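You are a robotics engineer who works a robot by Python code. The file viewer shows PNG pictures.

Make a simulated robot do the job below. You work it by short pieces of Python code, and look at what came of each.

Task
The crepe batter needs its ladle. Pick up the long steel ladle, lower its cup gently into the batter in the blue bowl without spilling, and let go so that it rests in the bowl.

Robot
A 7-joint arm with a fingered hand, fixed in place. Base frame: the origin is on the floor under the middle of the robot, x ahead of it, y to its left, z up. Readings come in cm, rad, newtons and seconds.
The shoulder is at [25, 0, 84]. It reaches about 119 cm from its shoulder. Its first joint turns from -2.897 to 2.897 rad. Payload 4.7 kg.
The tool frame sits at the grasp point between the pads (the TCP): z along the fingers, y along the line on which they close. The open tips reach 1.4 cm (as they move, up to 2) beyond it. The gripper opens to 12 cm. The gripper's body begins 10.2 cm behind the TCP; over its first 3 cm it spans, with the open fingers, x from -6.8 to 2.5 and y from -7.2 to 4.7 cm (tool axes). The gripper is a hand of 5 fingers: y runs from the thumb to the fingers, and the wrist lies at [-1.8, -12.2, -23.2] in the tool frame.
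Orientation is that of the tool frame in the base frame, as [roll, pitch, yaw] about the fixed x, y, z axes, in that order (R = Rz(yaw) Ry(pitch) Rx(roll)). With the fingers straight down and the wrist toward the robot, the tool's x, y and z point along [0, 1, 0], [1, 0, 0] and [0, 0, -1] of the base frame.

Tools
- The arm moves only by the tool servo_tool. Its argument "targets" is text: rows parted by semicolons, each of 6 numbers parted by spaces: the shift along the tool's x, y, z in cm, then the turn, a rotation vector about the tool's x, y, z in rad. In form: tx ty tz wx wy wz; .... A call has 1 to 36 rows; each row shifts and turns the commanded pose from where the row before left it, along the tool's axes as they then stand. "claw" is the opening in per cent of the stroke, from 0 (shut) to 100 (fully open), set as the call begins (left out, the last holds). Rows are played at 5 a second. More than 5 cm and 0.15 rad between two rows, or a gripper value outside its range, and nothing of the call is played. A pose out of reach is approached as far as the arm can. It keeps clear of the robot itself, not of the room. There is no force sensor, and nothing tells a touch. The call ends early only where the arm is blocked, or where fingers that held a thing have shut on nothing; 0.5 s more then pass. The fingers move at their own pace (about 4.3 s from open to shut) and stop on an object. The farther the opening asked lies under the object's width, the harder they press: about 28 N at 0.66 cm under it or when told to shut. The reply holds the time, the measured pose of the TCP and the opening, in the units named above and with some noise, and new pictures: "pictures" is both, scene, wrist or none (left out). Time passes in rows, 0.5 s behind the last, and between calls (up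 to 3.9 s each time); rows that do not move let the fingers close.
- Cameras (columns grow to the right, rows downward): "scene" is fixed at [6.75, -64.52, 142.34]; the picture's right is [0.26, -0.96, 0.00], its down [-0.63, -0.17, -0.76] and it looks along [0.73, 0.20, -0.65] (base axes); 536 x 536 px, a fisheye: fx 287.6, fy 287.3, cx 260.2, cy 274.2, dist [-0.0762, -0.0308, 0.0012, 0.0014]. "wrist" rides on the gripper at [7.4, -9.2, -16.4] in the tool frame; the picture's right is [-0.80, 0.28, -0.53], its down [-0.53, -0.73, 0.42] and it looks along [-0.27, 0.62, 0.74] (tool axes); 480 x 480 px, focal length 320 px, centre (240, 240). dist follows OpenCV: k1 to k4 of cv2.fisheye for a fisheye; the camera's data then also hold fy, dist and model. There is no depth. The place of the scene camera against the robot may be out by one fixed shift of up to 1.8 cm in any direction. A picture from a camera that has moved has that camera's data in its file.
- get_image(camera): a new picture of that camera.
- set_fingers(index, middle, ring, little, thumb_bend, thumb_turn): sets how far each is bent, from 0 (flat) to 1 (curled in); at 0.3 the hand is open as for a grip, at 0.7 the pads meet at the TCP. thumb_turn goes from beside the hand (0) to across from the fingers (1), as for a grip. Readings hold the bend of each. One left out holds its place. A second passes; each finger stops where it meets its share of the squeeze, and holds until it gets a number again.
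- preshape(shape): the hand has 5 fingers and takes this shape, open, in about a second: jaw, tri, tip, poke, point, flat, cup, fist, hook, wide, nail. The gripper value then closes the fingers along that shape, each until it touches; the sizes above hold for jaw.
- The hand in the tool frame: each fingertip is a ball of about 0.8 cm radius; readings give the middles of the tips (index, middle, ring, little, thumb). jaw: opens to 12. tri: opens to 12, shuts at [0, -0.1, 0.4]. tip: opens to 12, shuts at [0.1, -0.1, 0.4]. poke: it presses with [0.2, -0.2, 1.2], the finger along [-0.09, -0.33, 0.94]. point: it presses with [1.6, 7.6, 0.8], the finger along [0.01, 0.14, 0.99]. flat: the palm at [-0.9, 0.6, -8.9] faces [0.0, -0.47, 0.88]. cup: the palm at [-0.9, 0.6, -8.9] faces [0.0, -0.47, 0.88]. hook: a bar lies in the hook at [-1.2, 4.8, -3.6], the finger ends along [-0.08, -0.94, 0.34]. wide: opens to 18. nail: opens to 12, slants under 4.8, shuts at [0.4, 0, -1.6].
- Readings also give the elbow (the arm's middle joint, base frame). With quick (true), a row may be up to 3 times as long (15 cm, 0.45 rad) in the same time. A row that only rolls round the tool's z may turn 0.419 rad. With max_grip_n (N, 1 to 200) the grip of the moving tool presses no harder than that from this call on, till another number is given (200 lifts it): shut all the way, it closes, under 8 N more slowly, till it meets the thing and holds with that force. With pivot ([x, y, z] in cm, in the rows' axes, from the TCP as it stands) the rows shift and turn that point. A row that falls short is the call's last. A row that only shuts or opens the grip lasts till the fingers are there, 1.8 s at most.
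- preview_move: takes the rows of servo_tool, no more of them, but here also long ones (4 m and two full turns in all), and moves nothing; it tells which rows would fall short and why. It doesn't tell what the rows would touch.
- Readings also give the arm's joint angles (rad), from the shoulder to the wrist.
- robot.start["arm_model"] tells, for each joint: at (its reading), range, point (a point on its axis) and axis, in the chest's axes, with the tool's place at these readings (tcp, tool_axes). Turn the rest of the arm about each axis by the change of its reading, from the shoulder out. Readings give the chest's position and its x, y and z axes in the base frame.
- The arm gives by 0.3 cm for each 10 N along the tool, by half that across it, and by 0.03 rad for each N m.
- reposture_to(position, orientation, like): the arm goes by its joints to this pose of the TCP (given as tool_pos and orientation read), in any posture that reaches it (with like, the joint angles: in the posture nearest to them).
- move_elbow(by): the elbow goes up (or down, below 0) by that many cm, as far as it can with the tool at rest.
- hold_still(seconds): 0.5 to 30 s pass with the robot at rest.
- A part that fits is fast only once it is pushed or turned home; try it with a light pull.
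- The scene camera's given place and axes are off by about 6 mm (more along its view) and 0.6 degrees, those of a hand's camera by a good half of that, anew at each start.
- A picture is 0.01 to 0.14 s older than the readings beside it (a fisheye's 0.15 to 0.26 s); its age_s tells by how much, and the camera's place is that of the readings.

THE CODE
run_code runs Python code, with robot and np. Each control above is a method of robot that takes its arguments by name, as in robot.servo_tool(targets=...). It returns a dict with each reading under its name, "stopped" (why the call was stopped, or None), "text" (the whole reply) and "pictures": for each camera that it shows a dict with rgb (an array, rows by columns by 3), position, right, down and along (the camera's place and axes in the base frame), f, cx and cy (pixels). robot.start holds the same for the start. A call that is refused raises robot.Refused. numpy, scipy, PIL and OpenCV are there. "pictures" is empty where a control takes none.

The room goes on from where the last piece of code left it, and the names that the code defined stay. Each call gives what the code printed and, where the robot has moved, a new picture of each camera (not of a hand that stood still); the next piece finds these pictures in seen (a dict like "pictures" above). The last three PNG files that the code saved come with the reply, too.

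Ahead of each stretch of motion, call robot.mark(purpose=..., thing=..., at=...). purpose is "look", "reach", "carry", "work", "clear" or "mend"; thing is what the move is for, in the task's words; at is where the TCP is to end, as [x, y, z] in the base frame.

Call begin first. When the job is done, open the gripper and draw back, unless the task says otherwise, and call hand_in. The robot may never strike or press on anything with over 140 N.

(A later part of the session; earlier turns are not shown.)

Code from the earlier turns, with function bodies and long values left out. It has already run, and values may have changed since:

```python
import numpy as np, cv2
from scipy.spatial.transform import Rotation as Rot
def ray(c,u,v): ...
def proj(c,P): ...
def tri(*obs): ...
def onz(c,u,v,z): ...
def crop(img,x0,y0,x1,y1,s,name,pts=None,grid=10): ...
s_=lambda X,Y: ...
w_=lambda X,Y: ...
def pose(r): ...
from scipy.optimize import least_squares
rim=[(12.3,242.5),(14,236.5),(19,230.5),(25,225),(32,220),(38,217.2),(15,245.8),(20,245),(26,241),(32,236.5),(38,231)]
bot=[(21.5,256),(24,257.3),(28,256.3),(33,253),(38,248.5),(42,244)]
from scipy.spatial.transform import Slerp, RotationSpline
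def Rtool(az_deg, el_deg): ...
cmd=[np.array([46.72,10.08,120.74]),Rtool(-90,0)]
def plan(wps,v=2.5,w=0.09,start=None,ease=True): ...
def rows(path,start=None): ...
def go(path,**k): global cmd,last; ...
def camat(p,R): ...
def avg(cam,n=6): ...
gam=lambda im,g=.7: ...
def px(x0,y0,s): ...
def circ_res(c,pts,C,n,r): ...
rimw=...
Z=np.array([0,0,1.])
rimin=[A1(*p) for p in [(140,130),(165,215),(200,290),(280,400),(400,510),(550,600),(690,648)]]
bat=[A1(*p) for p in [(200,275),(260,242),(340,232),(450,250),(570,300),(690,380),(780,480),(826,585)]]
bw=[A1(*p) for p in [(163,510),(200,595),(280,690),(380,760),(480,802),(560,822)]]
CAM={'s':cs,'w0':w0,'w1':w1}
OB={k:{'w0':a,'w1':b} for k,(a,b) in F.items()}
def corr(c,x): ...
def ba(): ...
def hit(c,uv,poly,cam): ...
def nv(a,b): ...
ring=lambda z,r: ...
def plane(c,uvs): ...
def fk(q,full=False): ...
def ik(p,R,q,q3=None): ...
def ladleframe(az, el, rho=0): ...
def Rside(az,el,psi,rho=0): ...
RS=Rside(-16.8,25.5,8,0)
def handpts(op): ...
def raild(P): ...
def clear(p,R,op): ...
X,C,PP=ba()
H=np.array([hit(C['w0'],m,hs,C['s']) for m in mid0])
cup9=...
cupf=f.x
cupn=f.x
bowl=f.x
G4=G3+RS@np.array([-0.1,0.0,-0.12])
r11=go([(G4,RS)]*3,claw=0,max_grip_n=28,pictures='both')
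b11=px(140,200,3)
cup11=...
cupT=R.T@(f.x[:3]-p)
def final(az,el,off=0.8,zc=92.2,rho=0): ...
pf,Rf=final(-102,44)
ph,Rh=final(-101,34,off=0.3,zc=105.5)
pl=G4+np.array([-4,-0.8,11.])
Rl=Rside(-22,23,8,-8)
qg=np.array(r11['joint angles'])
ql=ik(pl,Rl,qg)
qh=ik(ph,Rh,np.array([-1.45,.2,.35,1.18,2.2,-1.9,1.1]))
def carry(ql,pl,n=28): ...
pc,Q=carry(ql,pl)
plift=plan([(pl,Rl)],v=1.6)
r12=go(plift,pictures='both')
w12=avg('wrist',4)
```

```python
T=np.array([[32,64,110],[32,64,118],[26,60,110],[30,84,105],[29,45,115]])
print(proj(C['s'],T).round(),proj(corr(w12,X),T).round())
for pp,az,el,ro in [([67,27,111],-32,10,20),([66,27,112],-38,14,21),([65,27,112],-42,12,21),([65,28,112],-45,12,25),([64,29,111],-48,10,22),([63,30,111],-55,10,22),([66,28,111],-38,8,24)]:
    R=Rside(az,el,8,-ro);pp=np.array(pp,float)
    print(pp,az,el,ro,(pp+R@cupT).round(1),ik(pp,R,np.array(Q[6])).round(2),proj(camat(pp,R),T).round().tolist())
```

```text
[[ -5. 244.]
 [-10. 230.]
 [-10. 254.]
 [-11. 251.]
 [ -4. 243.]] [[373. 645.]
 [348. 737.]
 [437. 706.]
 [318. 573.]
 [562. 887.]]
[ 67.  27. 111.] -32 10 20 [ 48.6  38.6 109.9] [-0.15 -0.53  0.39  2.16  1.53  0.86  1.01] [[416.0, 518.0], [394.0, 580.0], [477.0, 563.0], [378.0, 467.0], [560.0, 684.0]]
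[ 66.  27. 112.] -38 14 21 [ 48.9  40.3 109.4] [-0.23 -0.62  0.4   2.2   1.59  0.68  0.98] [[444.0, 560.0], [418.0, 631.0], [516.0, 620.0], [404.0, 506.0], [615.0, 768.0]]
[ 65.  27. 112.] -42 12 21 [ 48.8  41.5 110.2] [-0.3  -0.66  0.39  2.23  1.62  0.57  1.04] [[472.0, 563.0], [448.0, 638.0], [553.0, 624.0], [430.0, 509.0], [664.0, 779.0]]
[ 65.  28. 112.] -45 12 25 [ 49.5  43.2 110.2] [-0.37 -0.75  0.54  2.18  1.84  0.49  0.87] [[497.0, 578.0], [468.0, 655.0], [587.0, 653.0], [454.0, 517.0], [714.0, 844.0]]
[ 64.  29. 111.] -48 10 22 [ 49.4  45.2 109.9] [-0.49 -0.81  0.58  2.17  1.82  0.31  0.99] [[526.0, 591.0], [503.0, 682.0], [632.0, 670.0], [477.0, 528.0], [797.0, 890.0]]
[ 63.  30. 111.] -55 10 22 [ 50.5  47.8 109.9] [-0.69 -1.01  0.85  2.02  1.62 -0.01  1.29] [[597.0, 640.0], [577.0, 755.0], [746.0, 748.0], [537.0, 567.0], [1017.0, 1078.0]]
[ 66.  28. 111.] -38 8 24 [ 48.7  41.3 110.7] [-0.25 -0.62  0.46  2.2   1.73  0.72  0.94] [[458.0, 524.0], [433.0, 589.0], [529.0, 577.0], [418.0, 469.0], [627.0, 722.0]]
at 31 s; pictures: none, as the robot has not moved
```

```python
cup12=[b11(*p) for p in [(765,656),(725,680),(703,720),(697,770),(715,835),(840,660),(885,688),(930,735),(960,790),(976,835)]]
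def fitcup(c,pts,r):
    p,R=pose(r);n0=R@Rot.from_rotvec([0,0,0]).as_matrix()@(RS.T@nv(-.28,.72))
    f=least_squares(lambda a:np.r_[circ_res(c,pts,a[:3],nv(a[3],a[4]),3.7),3*(np.linalg.norm(a[:3]-p)-21.85)],np.r_[p+R@cupT,np.arctan2(n0[1],n0[0]),np.arccos(n0[2])]);print('cup',f.x.round(2),f.fun.round(1))
    return R.T@(f.x[:3]-p)
cupT=fitcup(corr(w12,X),cup12,r12);print(cupT)
ph,Rh=final(-100,35,off=0.3,zc=105.3)
qh=ik(ph,Rh,qh);pc,Q=carry(ql,pl)
print(robot.preview_move(targets=rows(pc))['text'])
robot.mark(purpose='carry',thing='long steel ladle',at=ph.tolist())
r13=go(pc,pictures='both');print(r13['stopped'])
w13=avg('wrist',4);s13=avg('scene',10)
crop(gam(w13['rgb']),0,0,480,480,2,'a.png',np.r_[cup12,proj(corr(w13,X),np.c_[bowl[0]+bowl[3]*np.cos(np.linspace(0,6.28,40)),bowl[1]+bowl[3]*np.sin(np.linspace(0,6.28,40)),np.full(40,bowl[2])])],grid=40)
crop(gam(s13['rgb'],.6),0,170,100,290,9,'b.png')
```

```text
cup [ 53.83  36.19 104.76  -0.41   0.83] [-0.6 -0.1  0.3  0.6 -0.7  0.4  0.1  0.1 -0.4  0.1  0.2]
[-21.45136157  -2.54507759   3.61207062]
every row is in reach
fingertips at the last pose, as now bent (base frame): [[54.4, 48.4, 115.3], [54.4, 50.4, 114.2], [54.1, 52.0, 113.3], [52.6, 53.6, 112.4], [54.5, 50.0, 116.2]]
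time_s: 36.7
tool_pos: [54.13, 49.64, 115.53]
orientation: [-1.67, -0.606, -1.576]
gripper_width: 0.0
shape: jaw
bend: [0.7, 0.71, 0.71, 0.71, 0.7, 1.0]
fingertips: [[0.66, 0.9, 0.37], [-1.41, 0.72, 0.41], [-3.34, 0.54, -0.01], [-5.07, 0.67, -1.54], [0.08, -0.69, 0.27]]
joint angles: [-1.449, 0.222, 0.075, 1.449, 2.231, -1.768, 1.173]
elbow: [26.83, 16.43, 129.69]
joints allow a turn about the tool's z of: [1.745, -0.524]
chest position: [25.0, 0.06, 84.02]
chest axes: [[1.0, 0.0, -0.0001], [0.0, 1.0, -0.0002], [0.0001, 0.0002, 1.0]]
err [ 0.17  0.06 -0.16] [-0.002  0.001 -0.002]
None
at 37 s; pictures: scene, wrist, a.png, b.png
```

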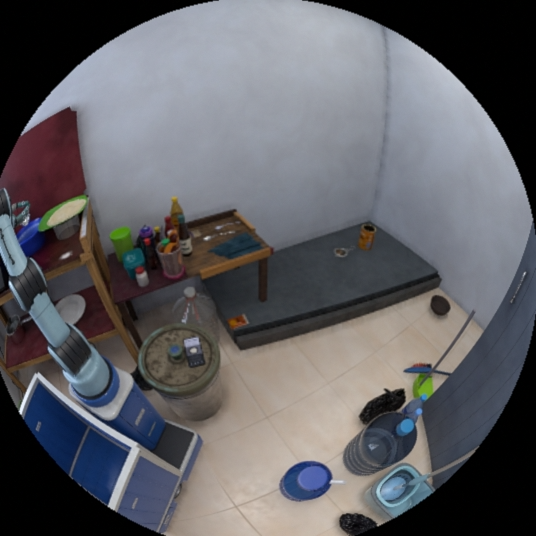

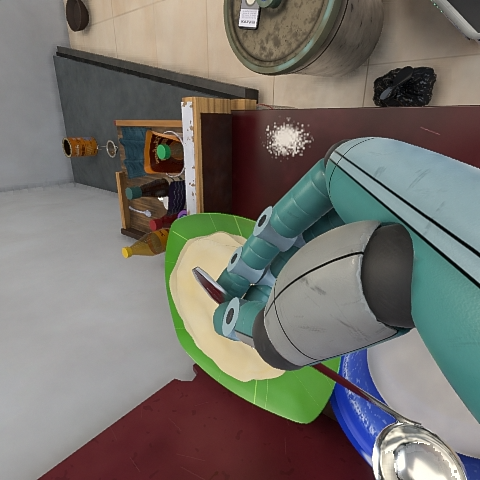

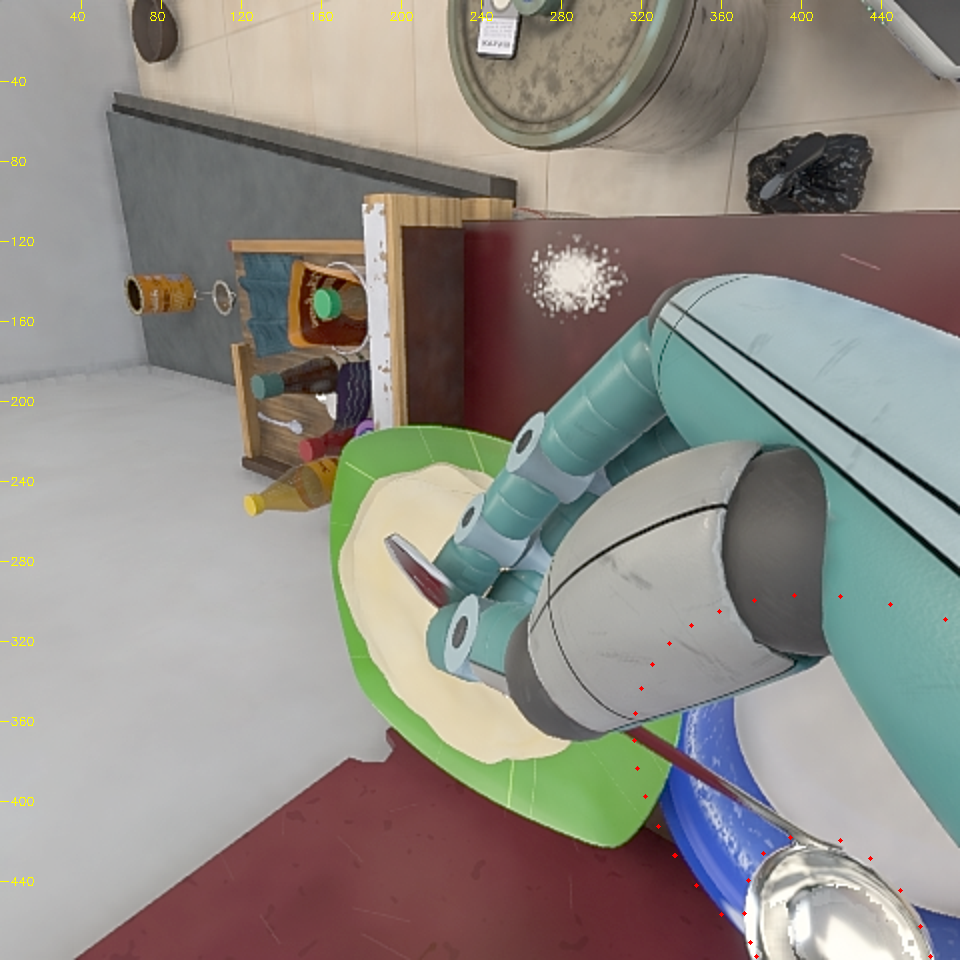

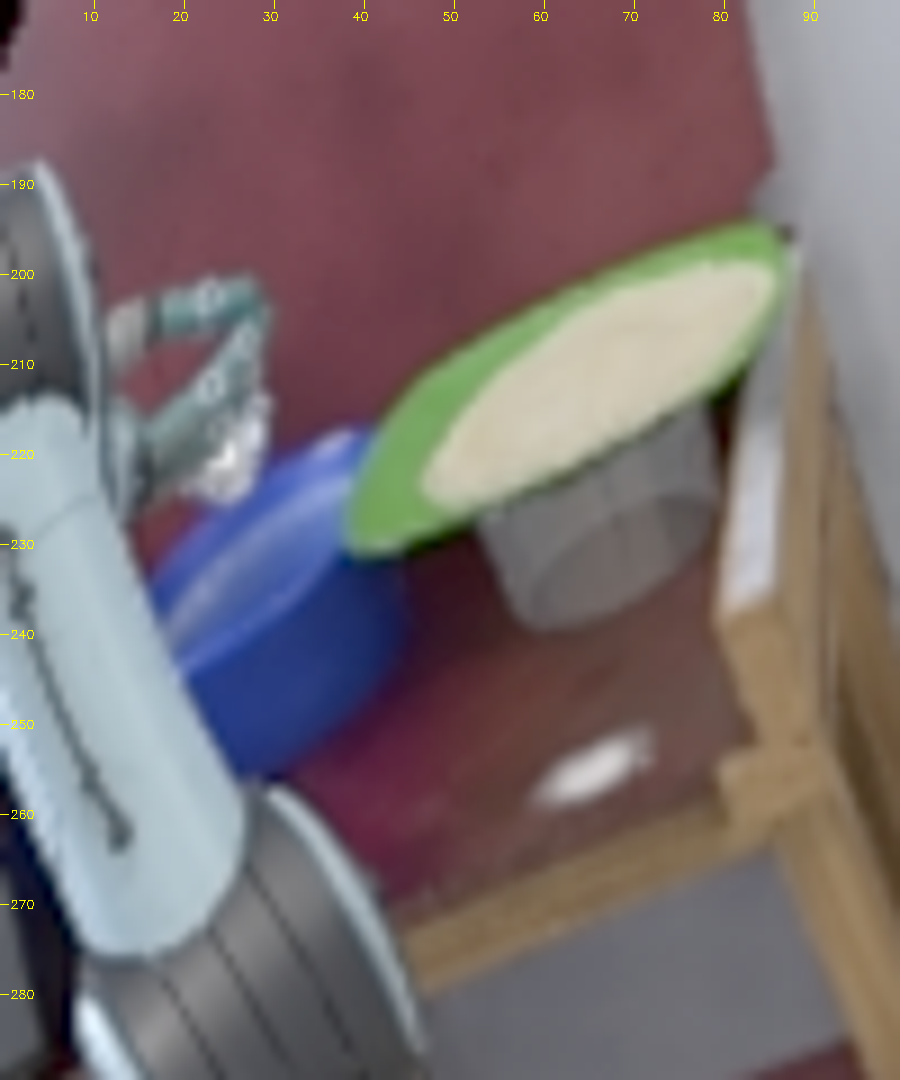

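```python
crop(gam(w13['rgb']),300,320,480,480,6,'a.png')
crop(gam(w13['rgb']),110,80,330,270,5,'b.png')
```

```text
at 37 s; pictures: a.png, b.png
```

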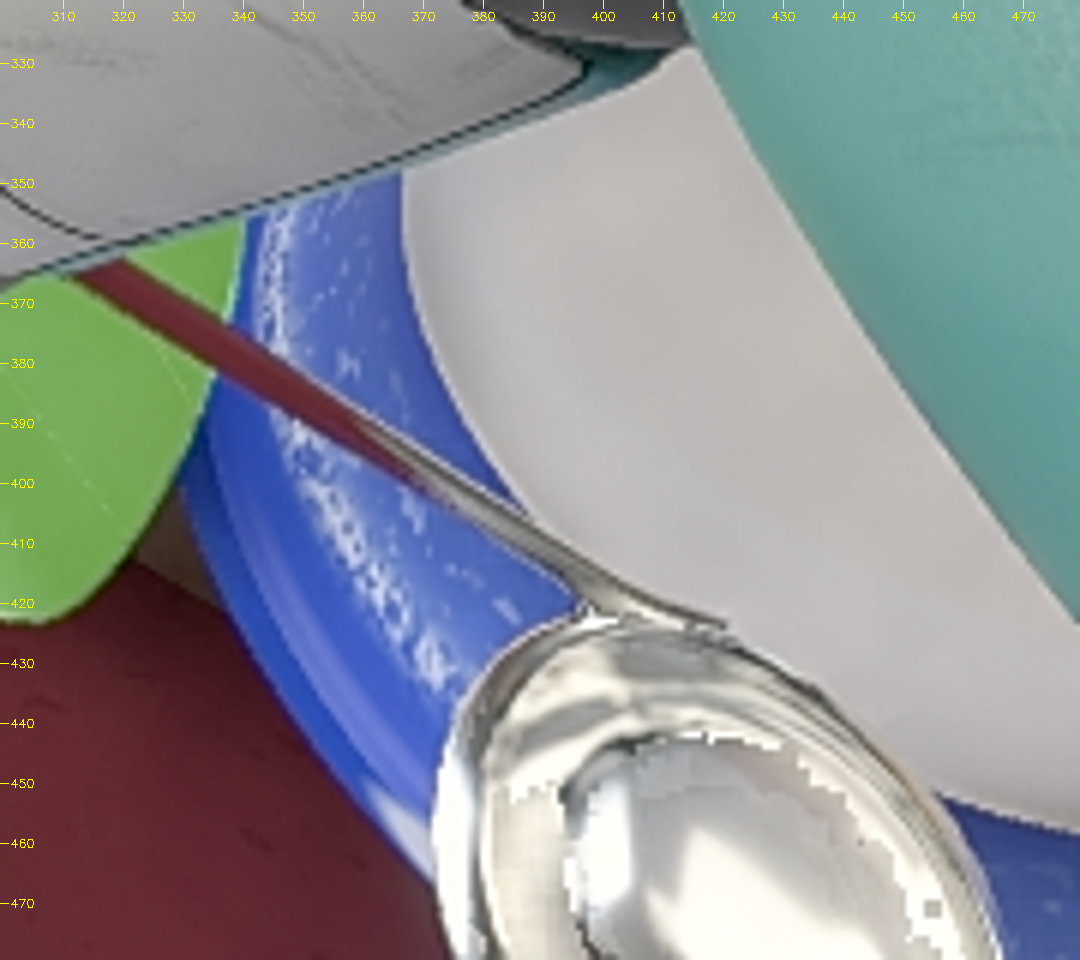

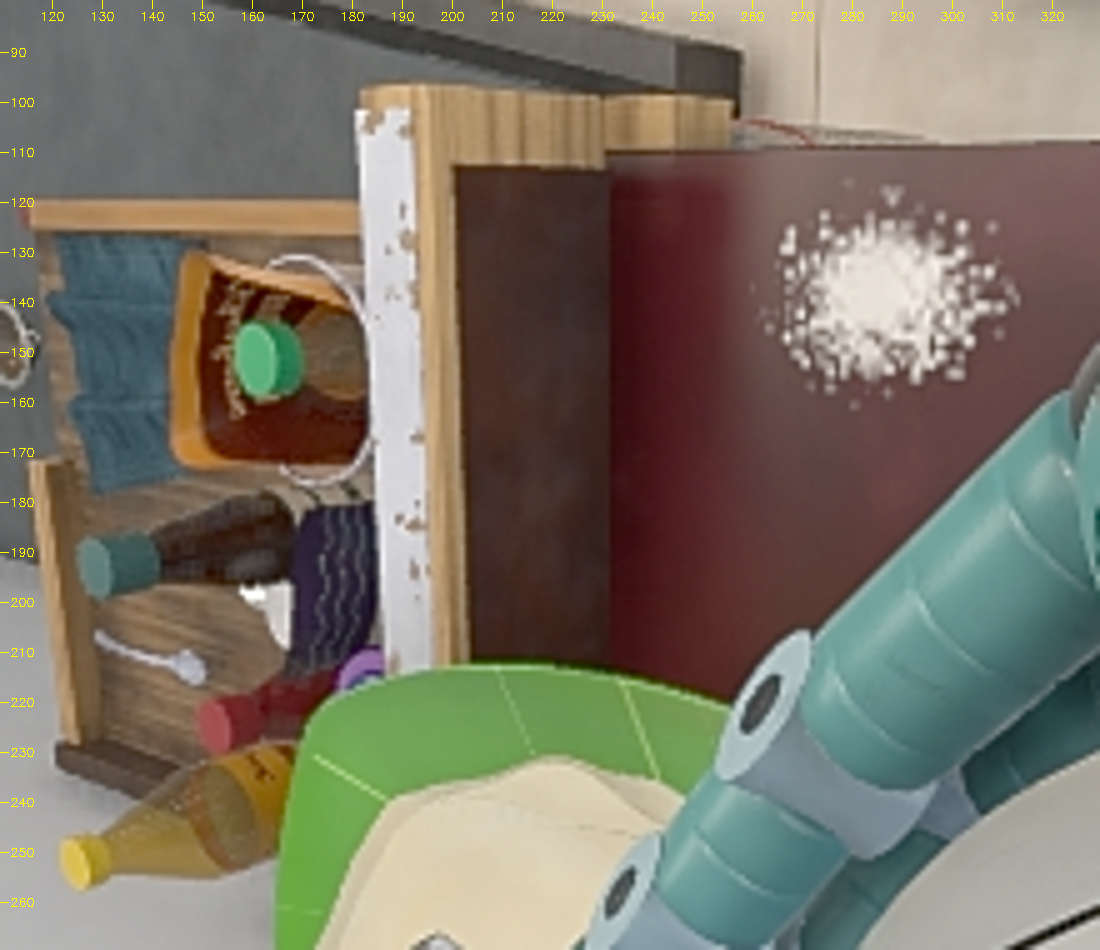

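```python
a13=px(300,320,6);b13=px(110,80,5);CAM['w13']=w13
for k,uv in {'win':b13(411,109),'wout':b13(357,110),'gcap':b13(268,360),'tcap':b13(119,565),'ycap':b13(85,860),'tcor':b13(55,765),'pl':b13(315,755),'f1':b13(849,183),'f2':b13(791,233),'f3':b13(787,247),'D':b13(415,569),'floor':b13(741,52)}.items(): OB[k]['w13']=uv
X,C,PP=ba()
c12=corr(w12,X)
rim13=[a13(*p) for p in [(180,490),(220,600),(290,720),(360,810),(430,885)]]
bat13=[a13(*p) for p in [(402,175),(406,260),(430,350),(470,435),(525,513),(940,792),(1010,818),(1075,834)]]
rim12=[b11(*p) for p in [(220,502),(211,540),(235,610),(300,695),(390,770),(470,808),(530,815),(560,795),(565,760)]]
f=least_squares(lambda a:np.r_[circ_res(C['w1'],rimw,a[:3],Z,a[3]),circ_res(C['s'],rim[:7],a[:3],Z,a[3]),circ_res(C['w13'],rim13,a[:3],Z,a[3]),circ_res(c12,rim12,a[:3],Z,a[3])],bowl);print('rim',f.x.round(2),f.fun.round(1));bowl=f.x
f=least_squares(lambda a:np.r_[circ_res(C['w1'],bat,a[:3],Z,a[3]),circ_res(C['w13'],bat13,a[:3],Z,a[3])],[58,68,92.7,9.2]);print('bat',f.x.round(2),f.fun.round(1));batf=f.x
for nm,pp,c in [('in',rimin,'w1'),('bot',bw,'w1'),('bot',bot,'s')]:
    f=least_squares(lambda a:circ_res(C[c],pp,np.r_[bowl[:2],a[0]],Z,a[1]),[97 if nm=='in' else 88,10]);print(nm,f.x.round(2))
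cup13=[a13(*p) for p in [(560,618),(500,655),(452,725),(432,830),(445,930),(740,648),(820,693),(900,762),(965,855),(1002,950)]]
cupT=fitcup(C['w13'],cup13,r13);print(cupT)
f=least_squares(lambda a:circ_res(C['w9'],cup9,a[:3],nv(a[3],a[4]),3.7),cupn);print('cup at rest',f.x.round(2))
```

```text
[ 3.00e-02 -3.56e-01 -1.06e+00  2.00e-03 -2.00e-03 -6.00e-03 -9.30e-02
  2.98e-01  6.17e-01  2.00e-03  8.00e-03  1.00e-03  3.00e-03  2.40e-02
 -3.00e-03  6.00e-03  1.00e-03  1.00e-03  1.00e-03  6.00e-03  1.00e-02
 -4.00e-03 -2.00e-03  1.00e-03 -1.00e-03 -2.40e-02 -4.50e-02 -1.80e-02
  3.00e-03 -1.00e-03  0.00e+00  8.00e-03  2.00e-03  8.00e-03  0.00e+00
  1.00e-03 -0.00e+00 -3.00e-03  5.00e-03  0.00e+00 -0.00e+00 -0.00e+00
 -0.00e+00 -1.30e-02  2.20e-02  1.10e-02 -1.00e-03 -1.00e-03  1.00e-03] rms 0.600019241967526
A [77.67 35.73 95.38]
B [75.62 34.46 95.28]
C [75.65 33.2  95.37]
D [72.35 31.67 95.52]
E [65.   24.49 95.45]
F [66.23 24.77 95.43]
win [62.79 22.93 95.37]
wout [64.36 21.34 95.38]
f1 [58.48 31.15 87.63]
f2 [59.58 30.61 88.01]
f3 [59.92 30.82 88.08]
post [61.13 25.7  87.81]
tc [63.2  24.08 87.31]
ycap [125.75  16.98  80.06]
tcap [111.91   5.33  76.53]
gcap [95.26  5.01 73.65]
wcap [110.85  11.72  67.92]
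rcap [96.52 17.4  71.28]
salt [84.46 16.2  63.33]
knob [ 58.87 -13.47  47.63]
btn [ 63.36 -19.53  43.88]
pk [106.18 -20.39  14.14]
floor [ 9.773e+01 -2.704e+01 -8.000e-02]
tcor [160.35  -5.35  58.85]
note [132.8    5.06  53.71]
tip [ 79.    26.42 101.03]
pl [76.   35.05 99.65]
rim [57.78 68.6  98.47 11.97] [-0.4 -1.  -0.5  0.6  0.7  1.4  1.2  0.6 -0.4 -0.3 -0.3 -1.1 -1.  -0.2
 -0.2  0.5  0.9  0.5  0.4  0.6  0.7  0.9 -2.3 -0.7  0.3  0.7  0.9 -0.4
  1.   3.   3.5  2.7  0.2 -2.1 -1.1  1.5]
bat [58.   69.42 91.41  9.41] [ 0.2 -0.  -0.2 -0.2 -0.2  0.4  0.5 -0.1  0.  -0.3 -0.2  0.2  0.3 -0.5
  0.1  0.1]
in [98.56 10.57]
bot [89.23  8.9 ]
bot [89.35  9.65]
cup [ 58.16  68.62 105.46  -1.83   0.54] [ 0.6 -0.1 -0.3 -0.1  0.2 -0.8 -0.2  0.6  0.4 -0.5  0. ]
[-21.35263285  -2.91665276   3.65551971]
cup at rest [58.11 35.24 91.71 -0.24  0.67]
at 37 s; pictures: none, as the robot has not moved
```

```python
bowl=np.array([57.9,69.05,98.6,11.95])
def rimd(P):
    r=np.hypot(*(P[:,:2]-bowl[:2]).T);return np.hypot(np.maximum(np.maximum(r-11.95,10.5-r),0),np.maximum(P[:,2]-98.6,0))
pf,Rf=final(-101,42.6,off=0.7,zc=92.45,rho=3)
for op in (0,1.5,3): print(op,rimd(pf+handpts(op)@Rf.T).min()-.85,clear(pf,Rf,op)[1])
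q=ik(pf,Rf,np.array(r13['joint angles']));print(pf,q.round(2),fk(q,True)[2].round(0))
c0=cmd[0]+cmd[1]@cupT;cf=pf+Rf@cupT
dz=np.array([.4,.8,1.1,1.2,1.2,1.2,1.1,.9,.7,.6,.5,.4,.4,.4,.4,.4,.35,.3,.25,.2,.15]);s=np.cumsum(dz)/dz.sum();s[-1]=1;print(c0,cf,dz.sum())
sl=Slerp([0,1],Rot.from_matrix([cmd[1],Rf]))
pd=[]
for t in s:
    R=sl(t).as_matrix();pd.append((c0+(cf-c0)*t-R@cupT,R))
print(robot.preview_move(targets=rows(pd))['text'])
```

```text
0 2.7680288607281205 4.4
1.5 2.78955291373439 4.1
3 2.960643396433521 3.8
[ 53.83514426  52.33075083 104.98776374] [-1.44  0.34  0.14  1.45  2.3  -1.76  1.23] [[ 25.   0.  68.]
 [ 25.   0.  84.]
 [ 26.   8. 107.]
 [ 28.  23. 127.]
 [ 30.  37. 126.]
 [ 33.  65. 116.]
 [ 38.  61. 112.]]
[ 57.97081647  68.58541702 105.65698554] [58.0335663  69.73713903 92.45      ] 12.95
every row is in reach
fingertips at the last pose, as now bent (base frame): [[54.2, 51.3, 104.6], [54.2, 52.9, 103.4], [53.9, 54.5, 102.4], [52.4, 56.0, 101.3], [54.4, 52.8, 105.4]]
at 37 s; pictures: scene, wrist
```

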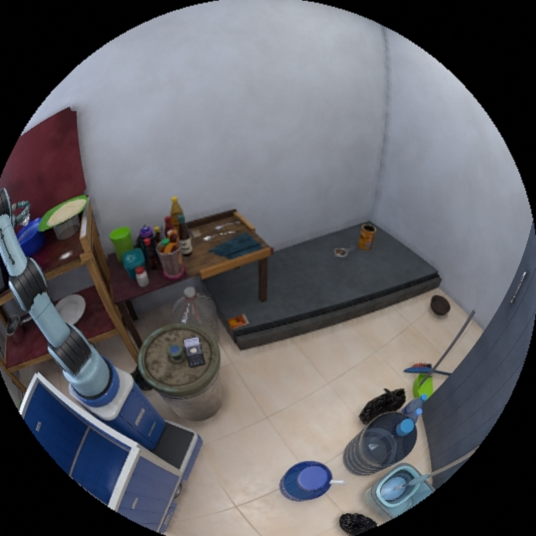

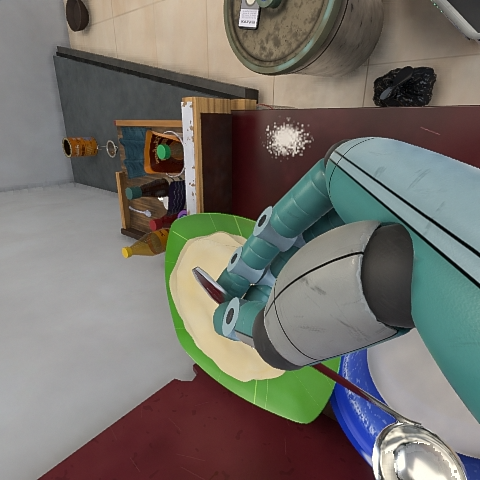

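```python
robot.mark(purpose='carry',thing='long steel ladle',at=pf.tolist())
r14=go(pd,pictures='both');print(r14['stopped'])
w14=avg('wrist',4);s14=avg('scene',10)
t=np.linspace(0,6.28,60)
circ=lambda b:np.c_[b[0]+b[3]*np.cos(t),b[1]+b[3]*np.sin(t),b[2]+0*t]
crop(gam(w14['rgb']),240,280,480,480,4,'a.png',np.r_[cup13,proj(corr(w14,X),np.r_[circ(bowl),circ(batf)])],grid=20)
crop(gam(s14['rgb'],.6),0,180,100,290,9,'b.png')
p,R=pose(r14);print(p+R@cupT)
```

```text
time_s: 41.4
tool_pos: [54.01, 52.3, 104.83]
orientation: [-1.746, -0.725, -1.582]
gripper_width: 0.04
shape: jaw
bend: [0.7, 0.71, 0.71, 0.71, 0.7, 1.0]
fingertips: [[0.32, 0.78, 0.43], [-1.11, 0.59, 0.37], [-3.28, 0.29, -0.1], [-5.07, 0.67, -1.54], [0.02, -0.76, 0.28]]
joint angles: [-1.442, 0.337, 0.145, 1.442, 2.299, -1.761, 1.234]
elbow: [28.0, 22.99, 126.65]
joints allow a turn about the tool's z of: [1.745, -0.524]
chest position: [25.0, 0.06, 84.02]
chest axes: [[1.0, 0.0, -0.0001], [0.0, 1.0, -0.0002], [0.0001, 0.0002, 1.0]]
err [ 0.17 -0.03 -0.16] [-0.001  0.004  0.003]
None
[58.31335922 69.71729776 92.34306861]
at 41 s; pictures: scene, wrist, a.png, b.png
```

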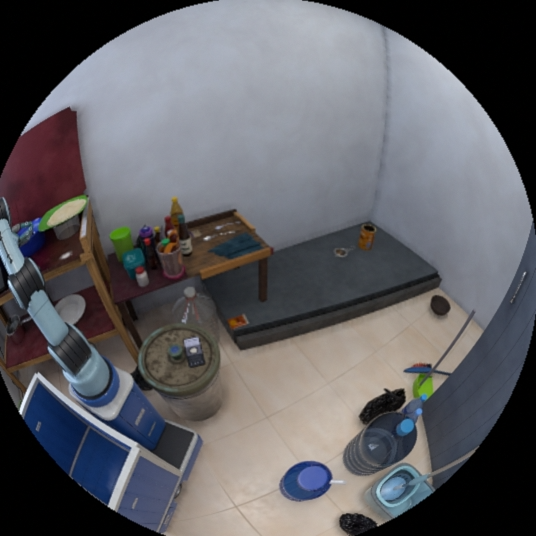

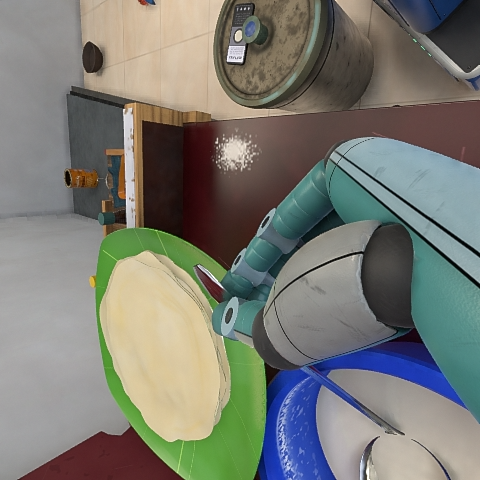

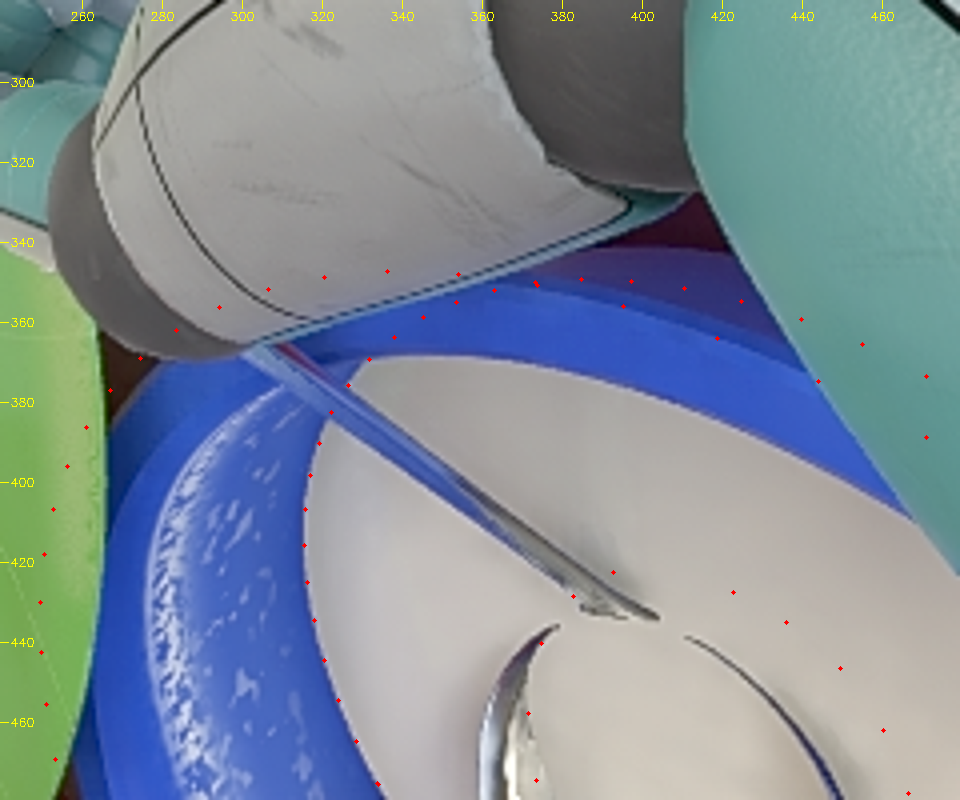

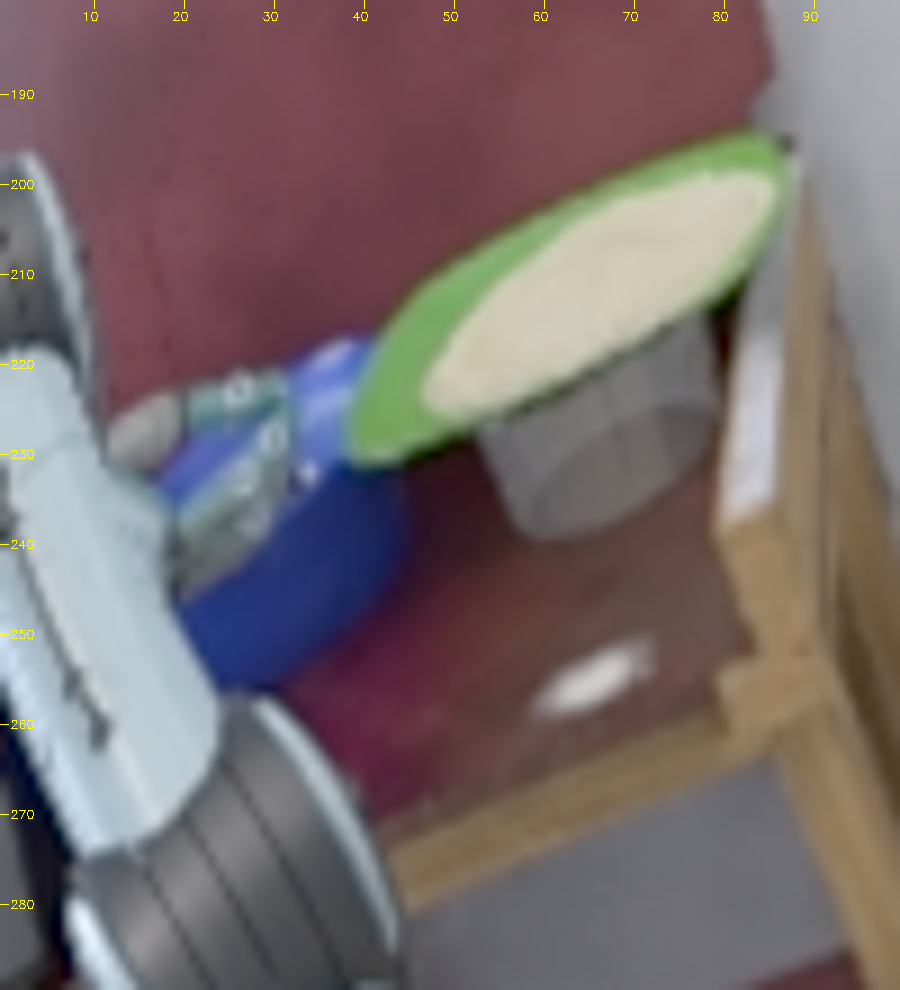

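```python
a14=px(240,280,4);c14=corr(w14,X)
cup14=[a14(*p) for p in [(556,625),(520,645),(492,685),(479,740),(480,795),(688,636),(740,665),(790,715),(825,765),(843,797)]]
cT=fitcup(c14,cup14,r14);print(cT,cupT)
bat14=[a14(*p) for p in [(366,362),(322,420),(307,480),(306,560),(322,650),(352,735),(384,795)]]
in14=[a14(*p) for p in [(370,359),(430,355),(520,362),(620,382),(720,417),(820,466),(915,521)]]
out14=[a14(*p) for p in [(158,365),(132,390),(110,425)]]
f=least_squares(lambda a:np.r_[circ_res(C['w1'],bat,a[:3],Z,a[3]),circ_res(C['w13'],bat13,a[:3],Z,a[3]),circ_res(c14,bat14,a[:3],Z,a[3])],batf);print('bat',f.x.round(2),f.fun.round(1))
f=least_squares(lambda a:np.r_[circ_res(C['w1'],rimin,a[:3],Z,a[3]),circ_res(c14,in14,a[:3],Z,a[3])],[58,69,98.6,10.5]);print('in',f.x.round(2),f.fun.round(1));inn=f.x
p,R=pose(r14)
cupW=p+R@cT;gp=p+R@np.array([0,0,.35]);e=(gp-cupW)/np.linalg.norm(gp-cupW);dn=-Z+e*e[2];dn/=np.linalg.norm(dn)
c00=cupf[:3];e0=np.array([76.0,27.85,99.55])-c00;e0/=np.linalg.norm(e0);d0=-Z+e0*e0[2];d0/=np.linalg.norm(d0)
HW=np.array([cupW+e*((h-c00)@e0)+dn*((h-c00)@d0) for h in H])
print(np.c_[np.hypot(*(HW[:,:2]-inn[:2]).T),HW[:,2]].round(2))
crop(gam(w14['rgb'],.8),170,240,480,480,3,'a.png',proj(c14,np.r_[HW,circ(inn)]),grid=20)
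```

```text
cup [59.34 70.02 93.17 -1.99  0.43] [-0.4  0.3  0.2 -0.1 -0.1 -0.3  0.5  0.1 -0.2 -0.1  0.1]
[-21.03476246  -3.9101273    4.5215826 ] [-21.35263285  -2.91665276   3.65551971]
bat [57.98 69.37 91.44  9.42] [ 0.1 -0.1 -0.2 -0.3 -0.2  0.4  0.5 -0.1 -0.2 -0.5 -0.3  0.1  0.3 -0.4
  0.2  0.2 -0.4  1.   0.2 -0.4 -0.3  0.2  0. ]
in [58.12 69.75 97.83 10.93] [ 0.8 -0.4 -0.2  0.2  0.5  0.3 -0.2 -0.4 -0.1  0.1  0.7  0.6 -0.3 -0.9]
[[  3.97  92.24]
 [  6.19  94.49]
 [  8.53  96.91]
 [ 11.11  99.28]
 [ 13.42 101.45]
 [ 14.64 102.39]
 [ 15.7  103.23]
 [ 17.33 104.39]
 [ 18.86 105.54]
 [ 20.45 106.73]]
at 41 s; pictures: a.png
```

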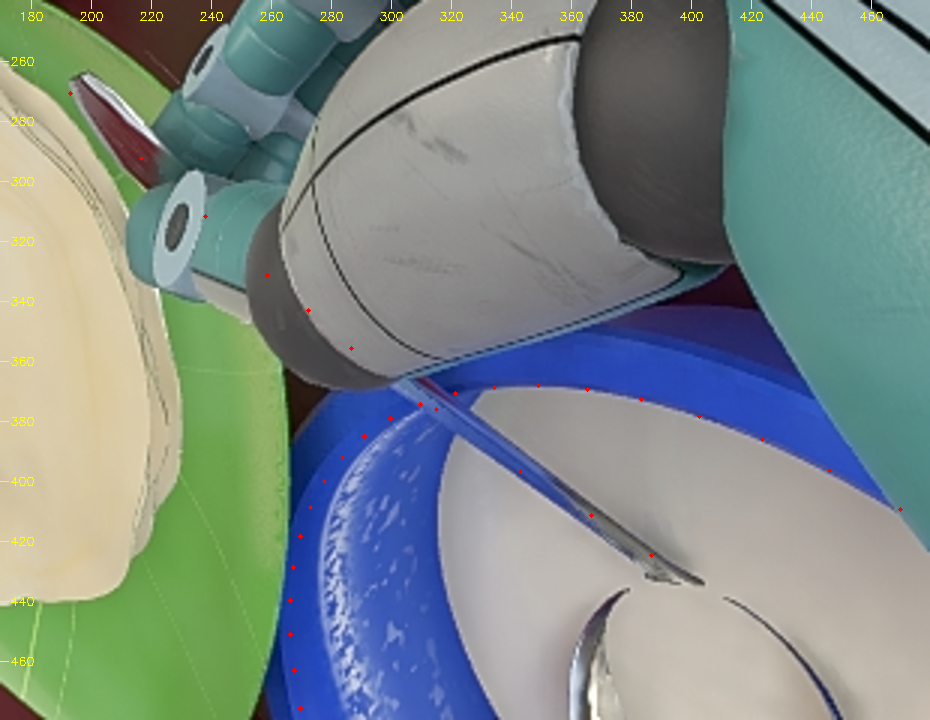

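```python
robot.mark(purpose='clear',thing='long steel ladle',at=pf.tolist())
r15=go([(pf,Rf)]*2,claw=36,pictures='both')
w15=avg('wrist',4);s15=avg('scene',8)
crop(gam(w15['rgb'],.8),170,220,480,480,3,'a.png',cup14,grid=20)
crop(gam(s15['rgb'],.6),0,180,100,290,9,'b.png')
```

```text
time_s: 43.3
tool_pos: [54.01, 52.3, 104.85]
orientation: [-1.745, -0.724, -1.583]
gripper_width: 4.18
shape: jaw
bend: [0.56, 0.56, 0.56, 0.56, 0.56, 1.0]
fingertips: [[0.73, 3.03, 0.49], [-1.29, 3.01, 0.51], [-3.33, 3.01, 0.02], [-5.04, 3.28, -1.54], [-0.08, -3.05, 0.27]]
joint angles: [-1.442, 0.337, 0.145, 1.442, 2.299, -1.761, 1.236]
elbow: [28.0, 22.99, 126.65]
joints allow a turn about the tool's z of: [1.745, -0.524]
chest position: [25.0, 0.05, 84.02]
chest axes: [[1.0, 0.0, -0.0001], [0.0, 1.0, -0.0002], [0.0001, 0.0002, 1.0]]
err [ 0.17 -0.03 -0.14] [-0.001  0.005  0.004]
at 43 s; pictures: scene, wrist, a.png, b.png
```

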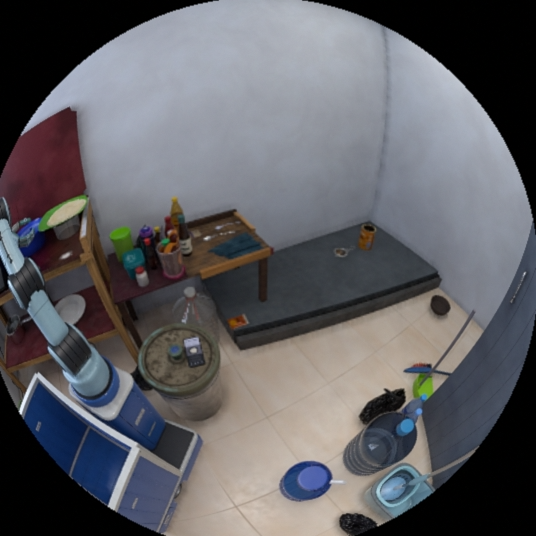

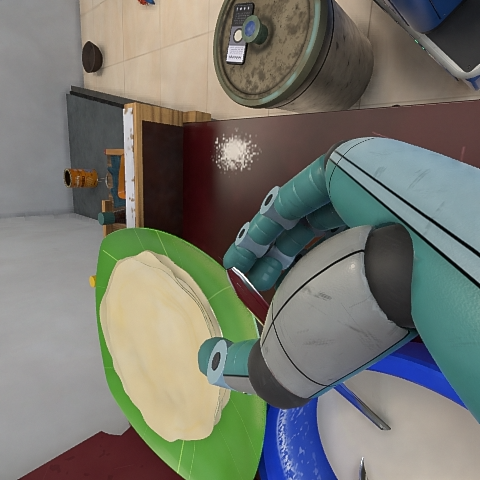

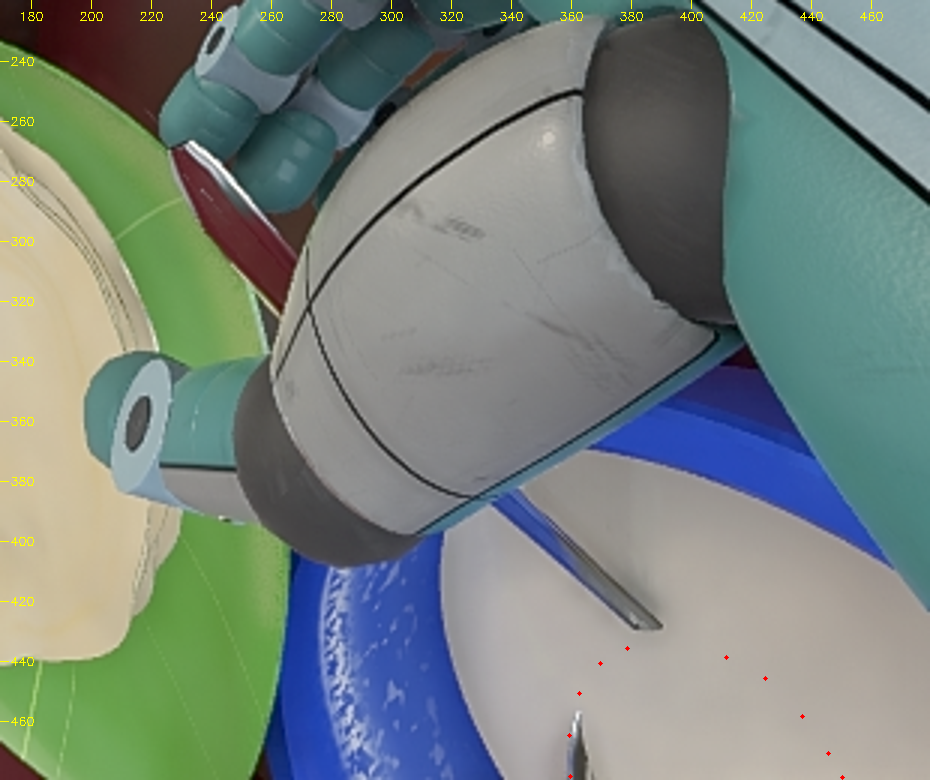

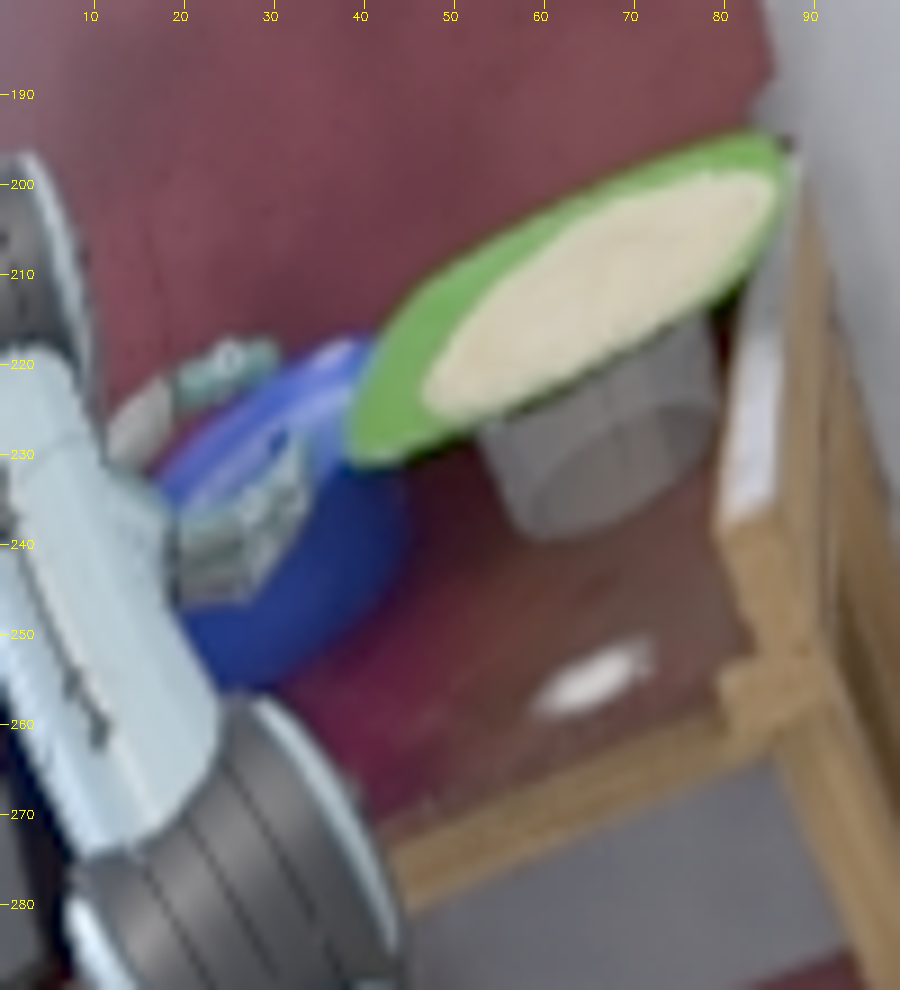

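```python
a15=px(170,220,3);c15=corr(w15,X);p,R=pose(r15)
for uv in [a15(178,145),a15(240,235),a15(288,285)]:
    o,d=ray(c15,*uv);o=R.T@(o-p);d=R.T@d
    print([(o+d*(z-o[2])/d[2]).round(2) for z in (-.6,0,.6)])
print(onz(c15,*a15(647,628),91.45))
o1=pf+Rf@np.array([0.3,0.7,-0.6]);o2=pf+Rf@np.array([2.5,0.7,-3.2]);o3=pf+np.array([-5,-12,13.])
Re=Rside(-92,36,8,3)
po=[(pf+Rf@np.array(v),Rf) for v in [(0,.2,0),(0,.45,-.1),(.1,.6,-.5),(.4,.7,-1.3),(1,.7,-2.2),(2,.7,-3)]]
po+=plan([(pf+Rf@np.array([6,0.3,-4]),Rf),(o3,Re)],v=2.0,start=list(po[-1]),ease=False)
print([(round(rimd(p+handpts(7)@R.T).min()-.85,1),clear(p,R,7)[1]) for p,R in po])
print(robot.preview_move(targets=rows(po))['text'])
print(proj(camat(o3,Re),[[59,71,92],[54,52,104],[56,59,98.5]]))
```

```text
[array([ 1.28,  1.55, -0.6 ]), array([1.06, 1.97, 0.  ]), array([0.84, 2.39, 0.6 ])]
[array([-0.61,  0.5 , -0.6 ]), array([-0.91,  0.88,  0.  ]), array([-1.2 ,  1.26,  0.6 ])]
[array([-1.95,  0.08, -0.6 ]), array([-2.3 ,  0.45,  0.  ]), array([-2.65,  0.81,  0.6 ])]
[59.09 66.41 91.45]
[(np.float64(4.1), np.float64(3.5)), (np.float64(4.3), np.float64(3.7)), (np.float64(4.6), np.float64(4.1)), (np.float64(5.1), np.float64(4.9)), (np.float64(5.8), np.float64(6.0)), (np.float64(6.8), np.float64(7.0)), (np.float64(8.5), np.float64(7.9)), (np.float64(10.2), np.float64(9.1)), (np.float64(11.9), np.float64(10.2)), (np.float64(13.7), np.float64(11.5)), (np.float64(15.5), np.float64(12.7)), (np.float64(17.4), np.float64(14.1)), (np.float64(19.2), np.float64(15.5)), (np.float64(21.1), np.float64(17.0))]
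every row is in reach
fingertips at the last pose, as now bent (base frame): [[49.3, 38.1, 115.9], [49.1, 39.7, 114.7], [48.3, 41.2, 113.5], [46.7, 42.4, 112.6], [49.5, 42.2, 120.4]]
[[422.52481527 462.25465913]
 [349.00332693 372.55004468]
 [382.41296095 405.61771056]]
at 43 s; pictures: scene, wrist
```

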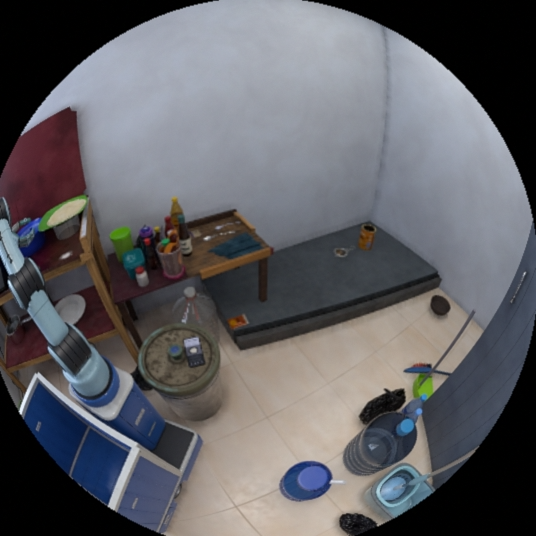

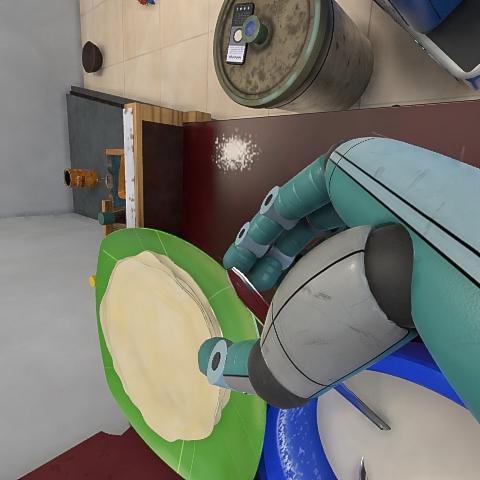

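```python
d=po[-1][0]-po[-2][0];o4=o3+d*0.5;o5=o4+d*0.2
robot.mark(purpose='clear',thing='long steel ladle',at=o5.tolist())
r16=go(po+[(o4,Re),(o5,Re)],claw=100,pictures='both')
w16=avg('wrist',4);s16=avg('scene',10)
crop(gam(w16['rgb'],.8),260,280,480,480,4,'a.png',proj(corr(w16,X),circ(batf)),grid=20)
crop(gam(s16['rgb'],.7),0,185,110,285,10,'b.png',rim+bot)
```

```text
time_s: 47.0
tool_pos: [48.98, 39.39, 118.91]
orientation: [-1.721, -0.619, -1.439]
gripper_width: 11.55
shape: jaw
bend: [0.3, 0.3, 0.3, 0.33, 0.31, 0.97]
fingertips: [[0.73, 6.75, 0.45], [-1.42, 6.73, 0.47], [-3.3, 6.9, 0.05], [-5.09, 6.31, -1.93], [0.04, -6.9, 0.28]]
joint angles: [-1.536, -0.059, 0.096, 1.677, 2.253, -1.778, 1.112]
elbow: [25.31, 3.59, 132.25]
joints allow a turn about the tool's z of: [1.92, -0.524]
chest position: [25.0, 0.05, 84.02]
chest axes: [[1.0, 0.0, -0.0001], [0.0, 1.0, -0.0001], [0.0001, 0.0001, 1.0]]
err [ 0.17  0.01 -0.1 ] [-0.001  0.004 -0.004]
at 47 s; pictures: scene, wrist, a.png, b.png
```

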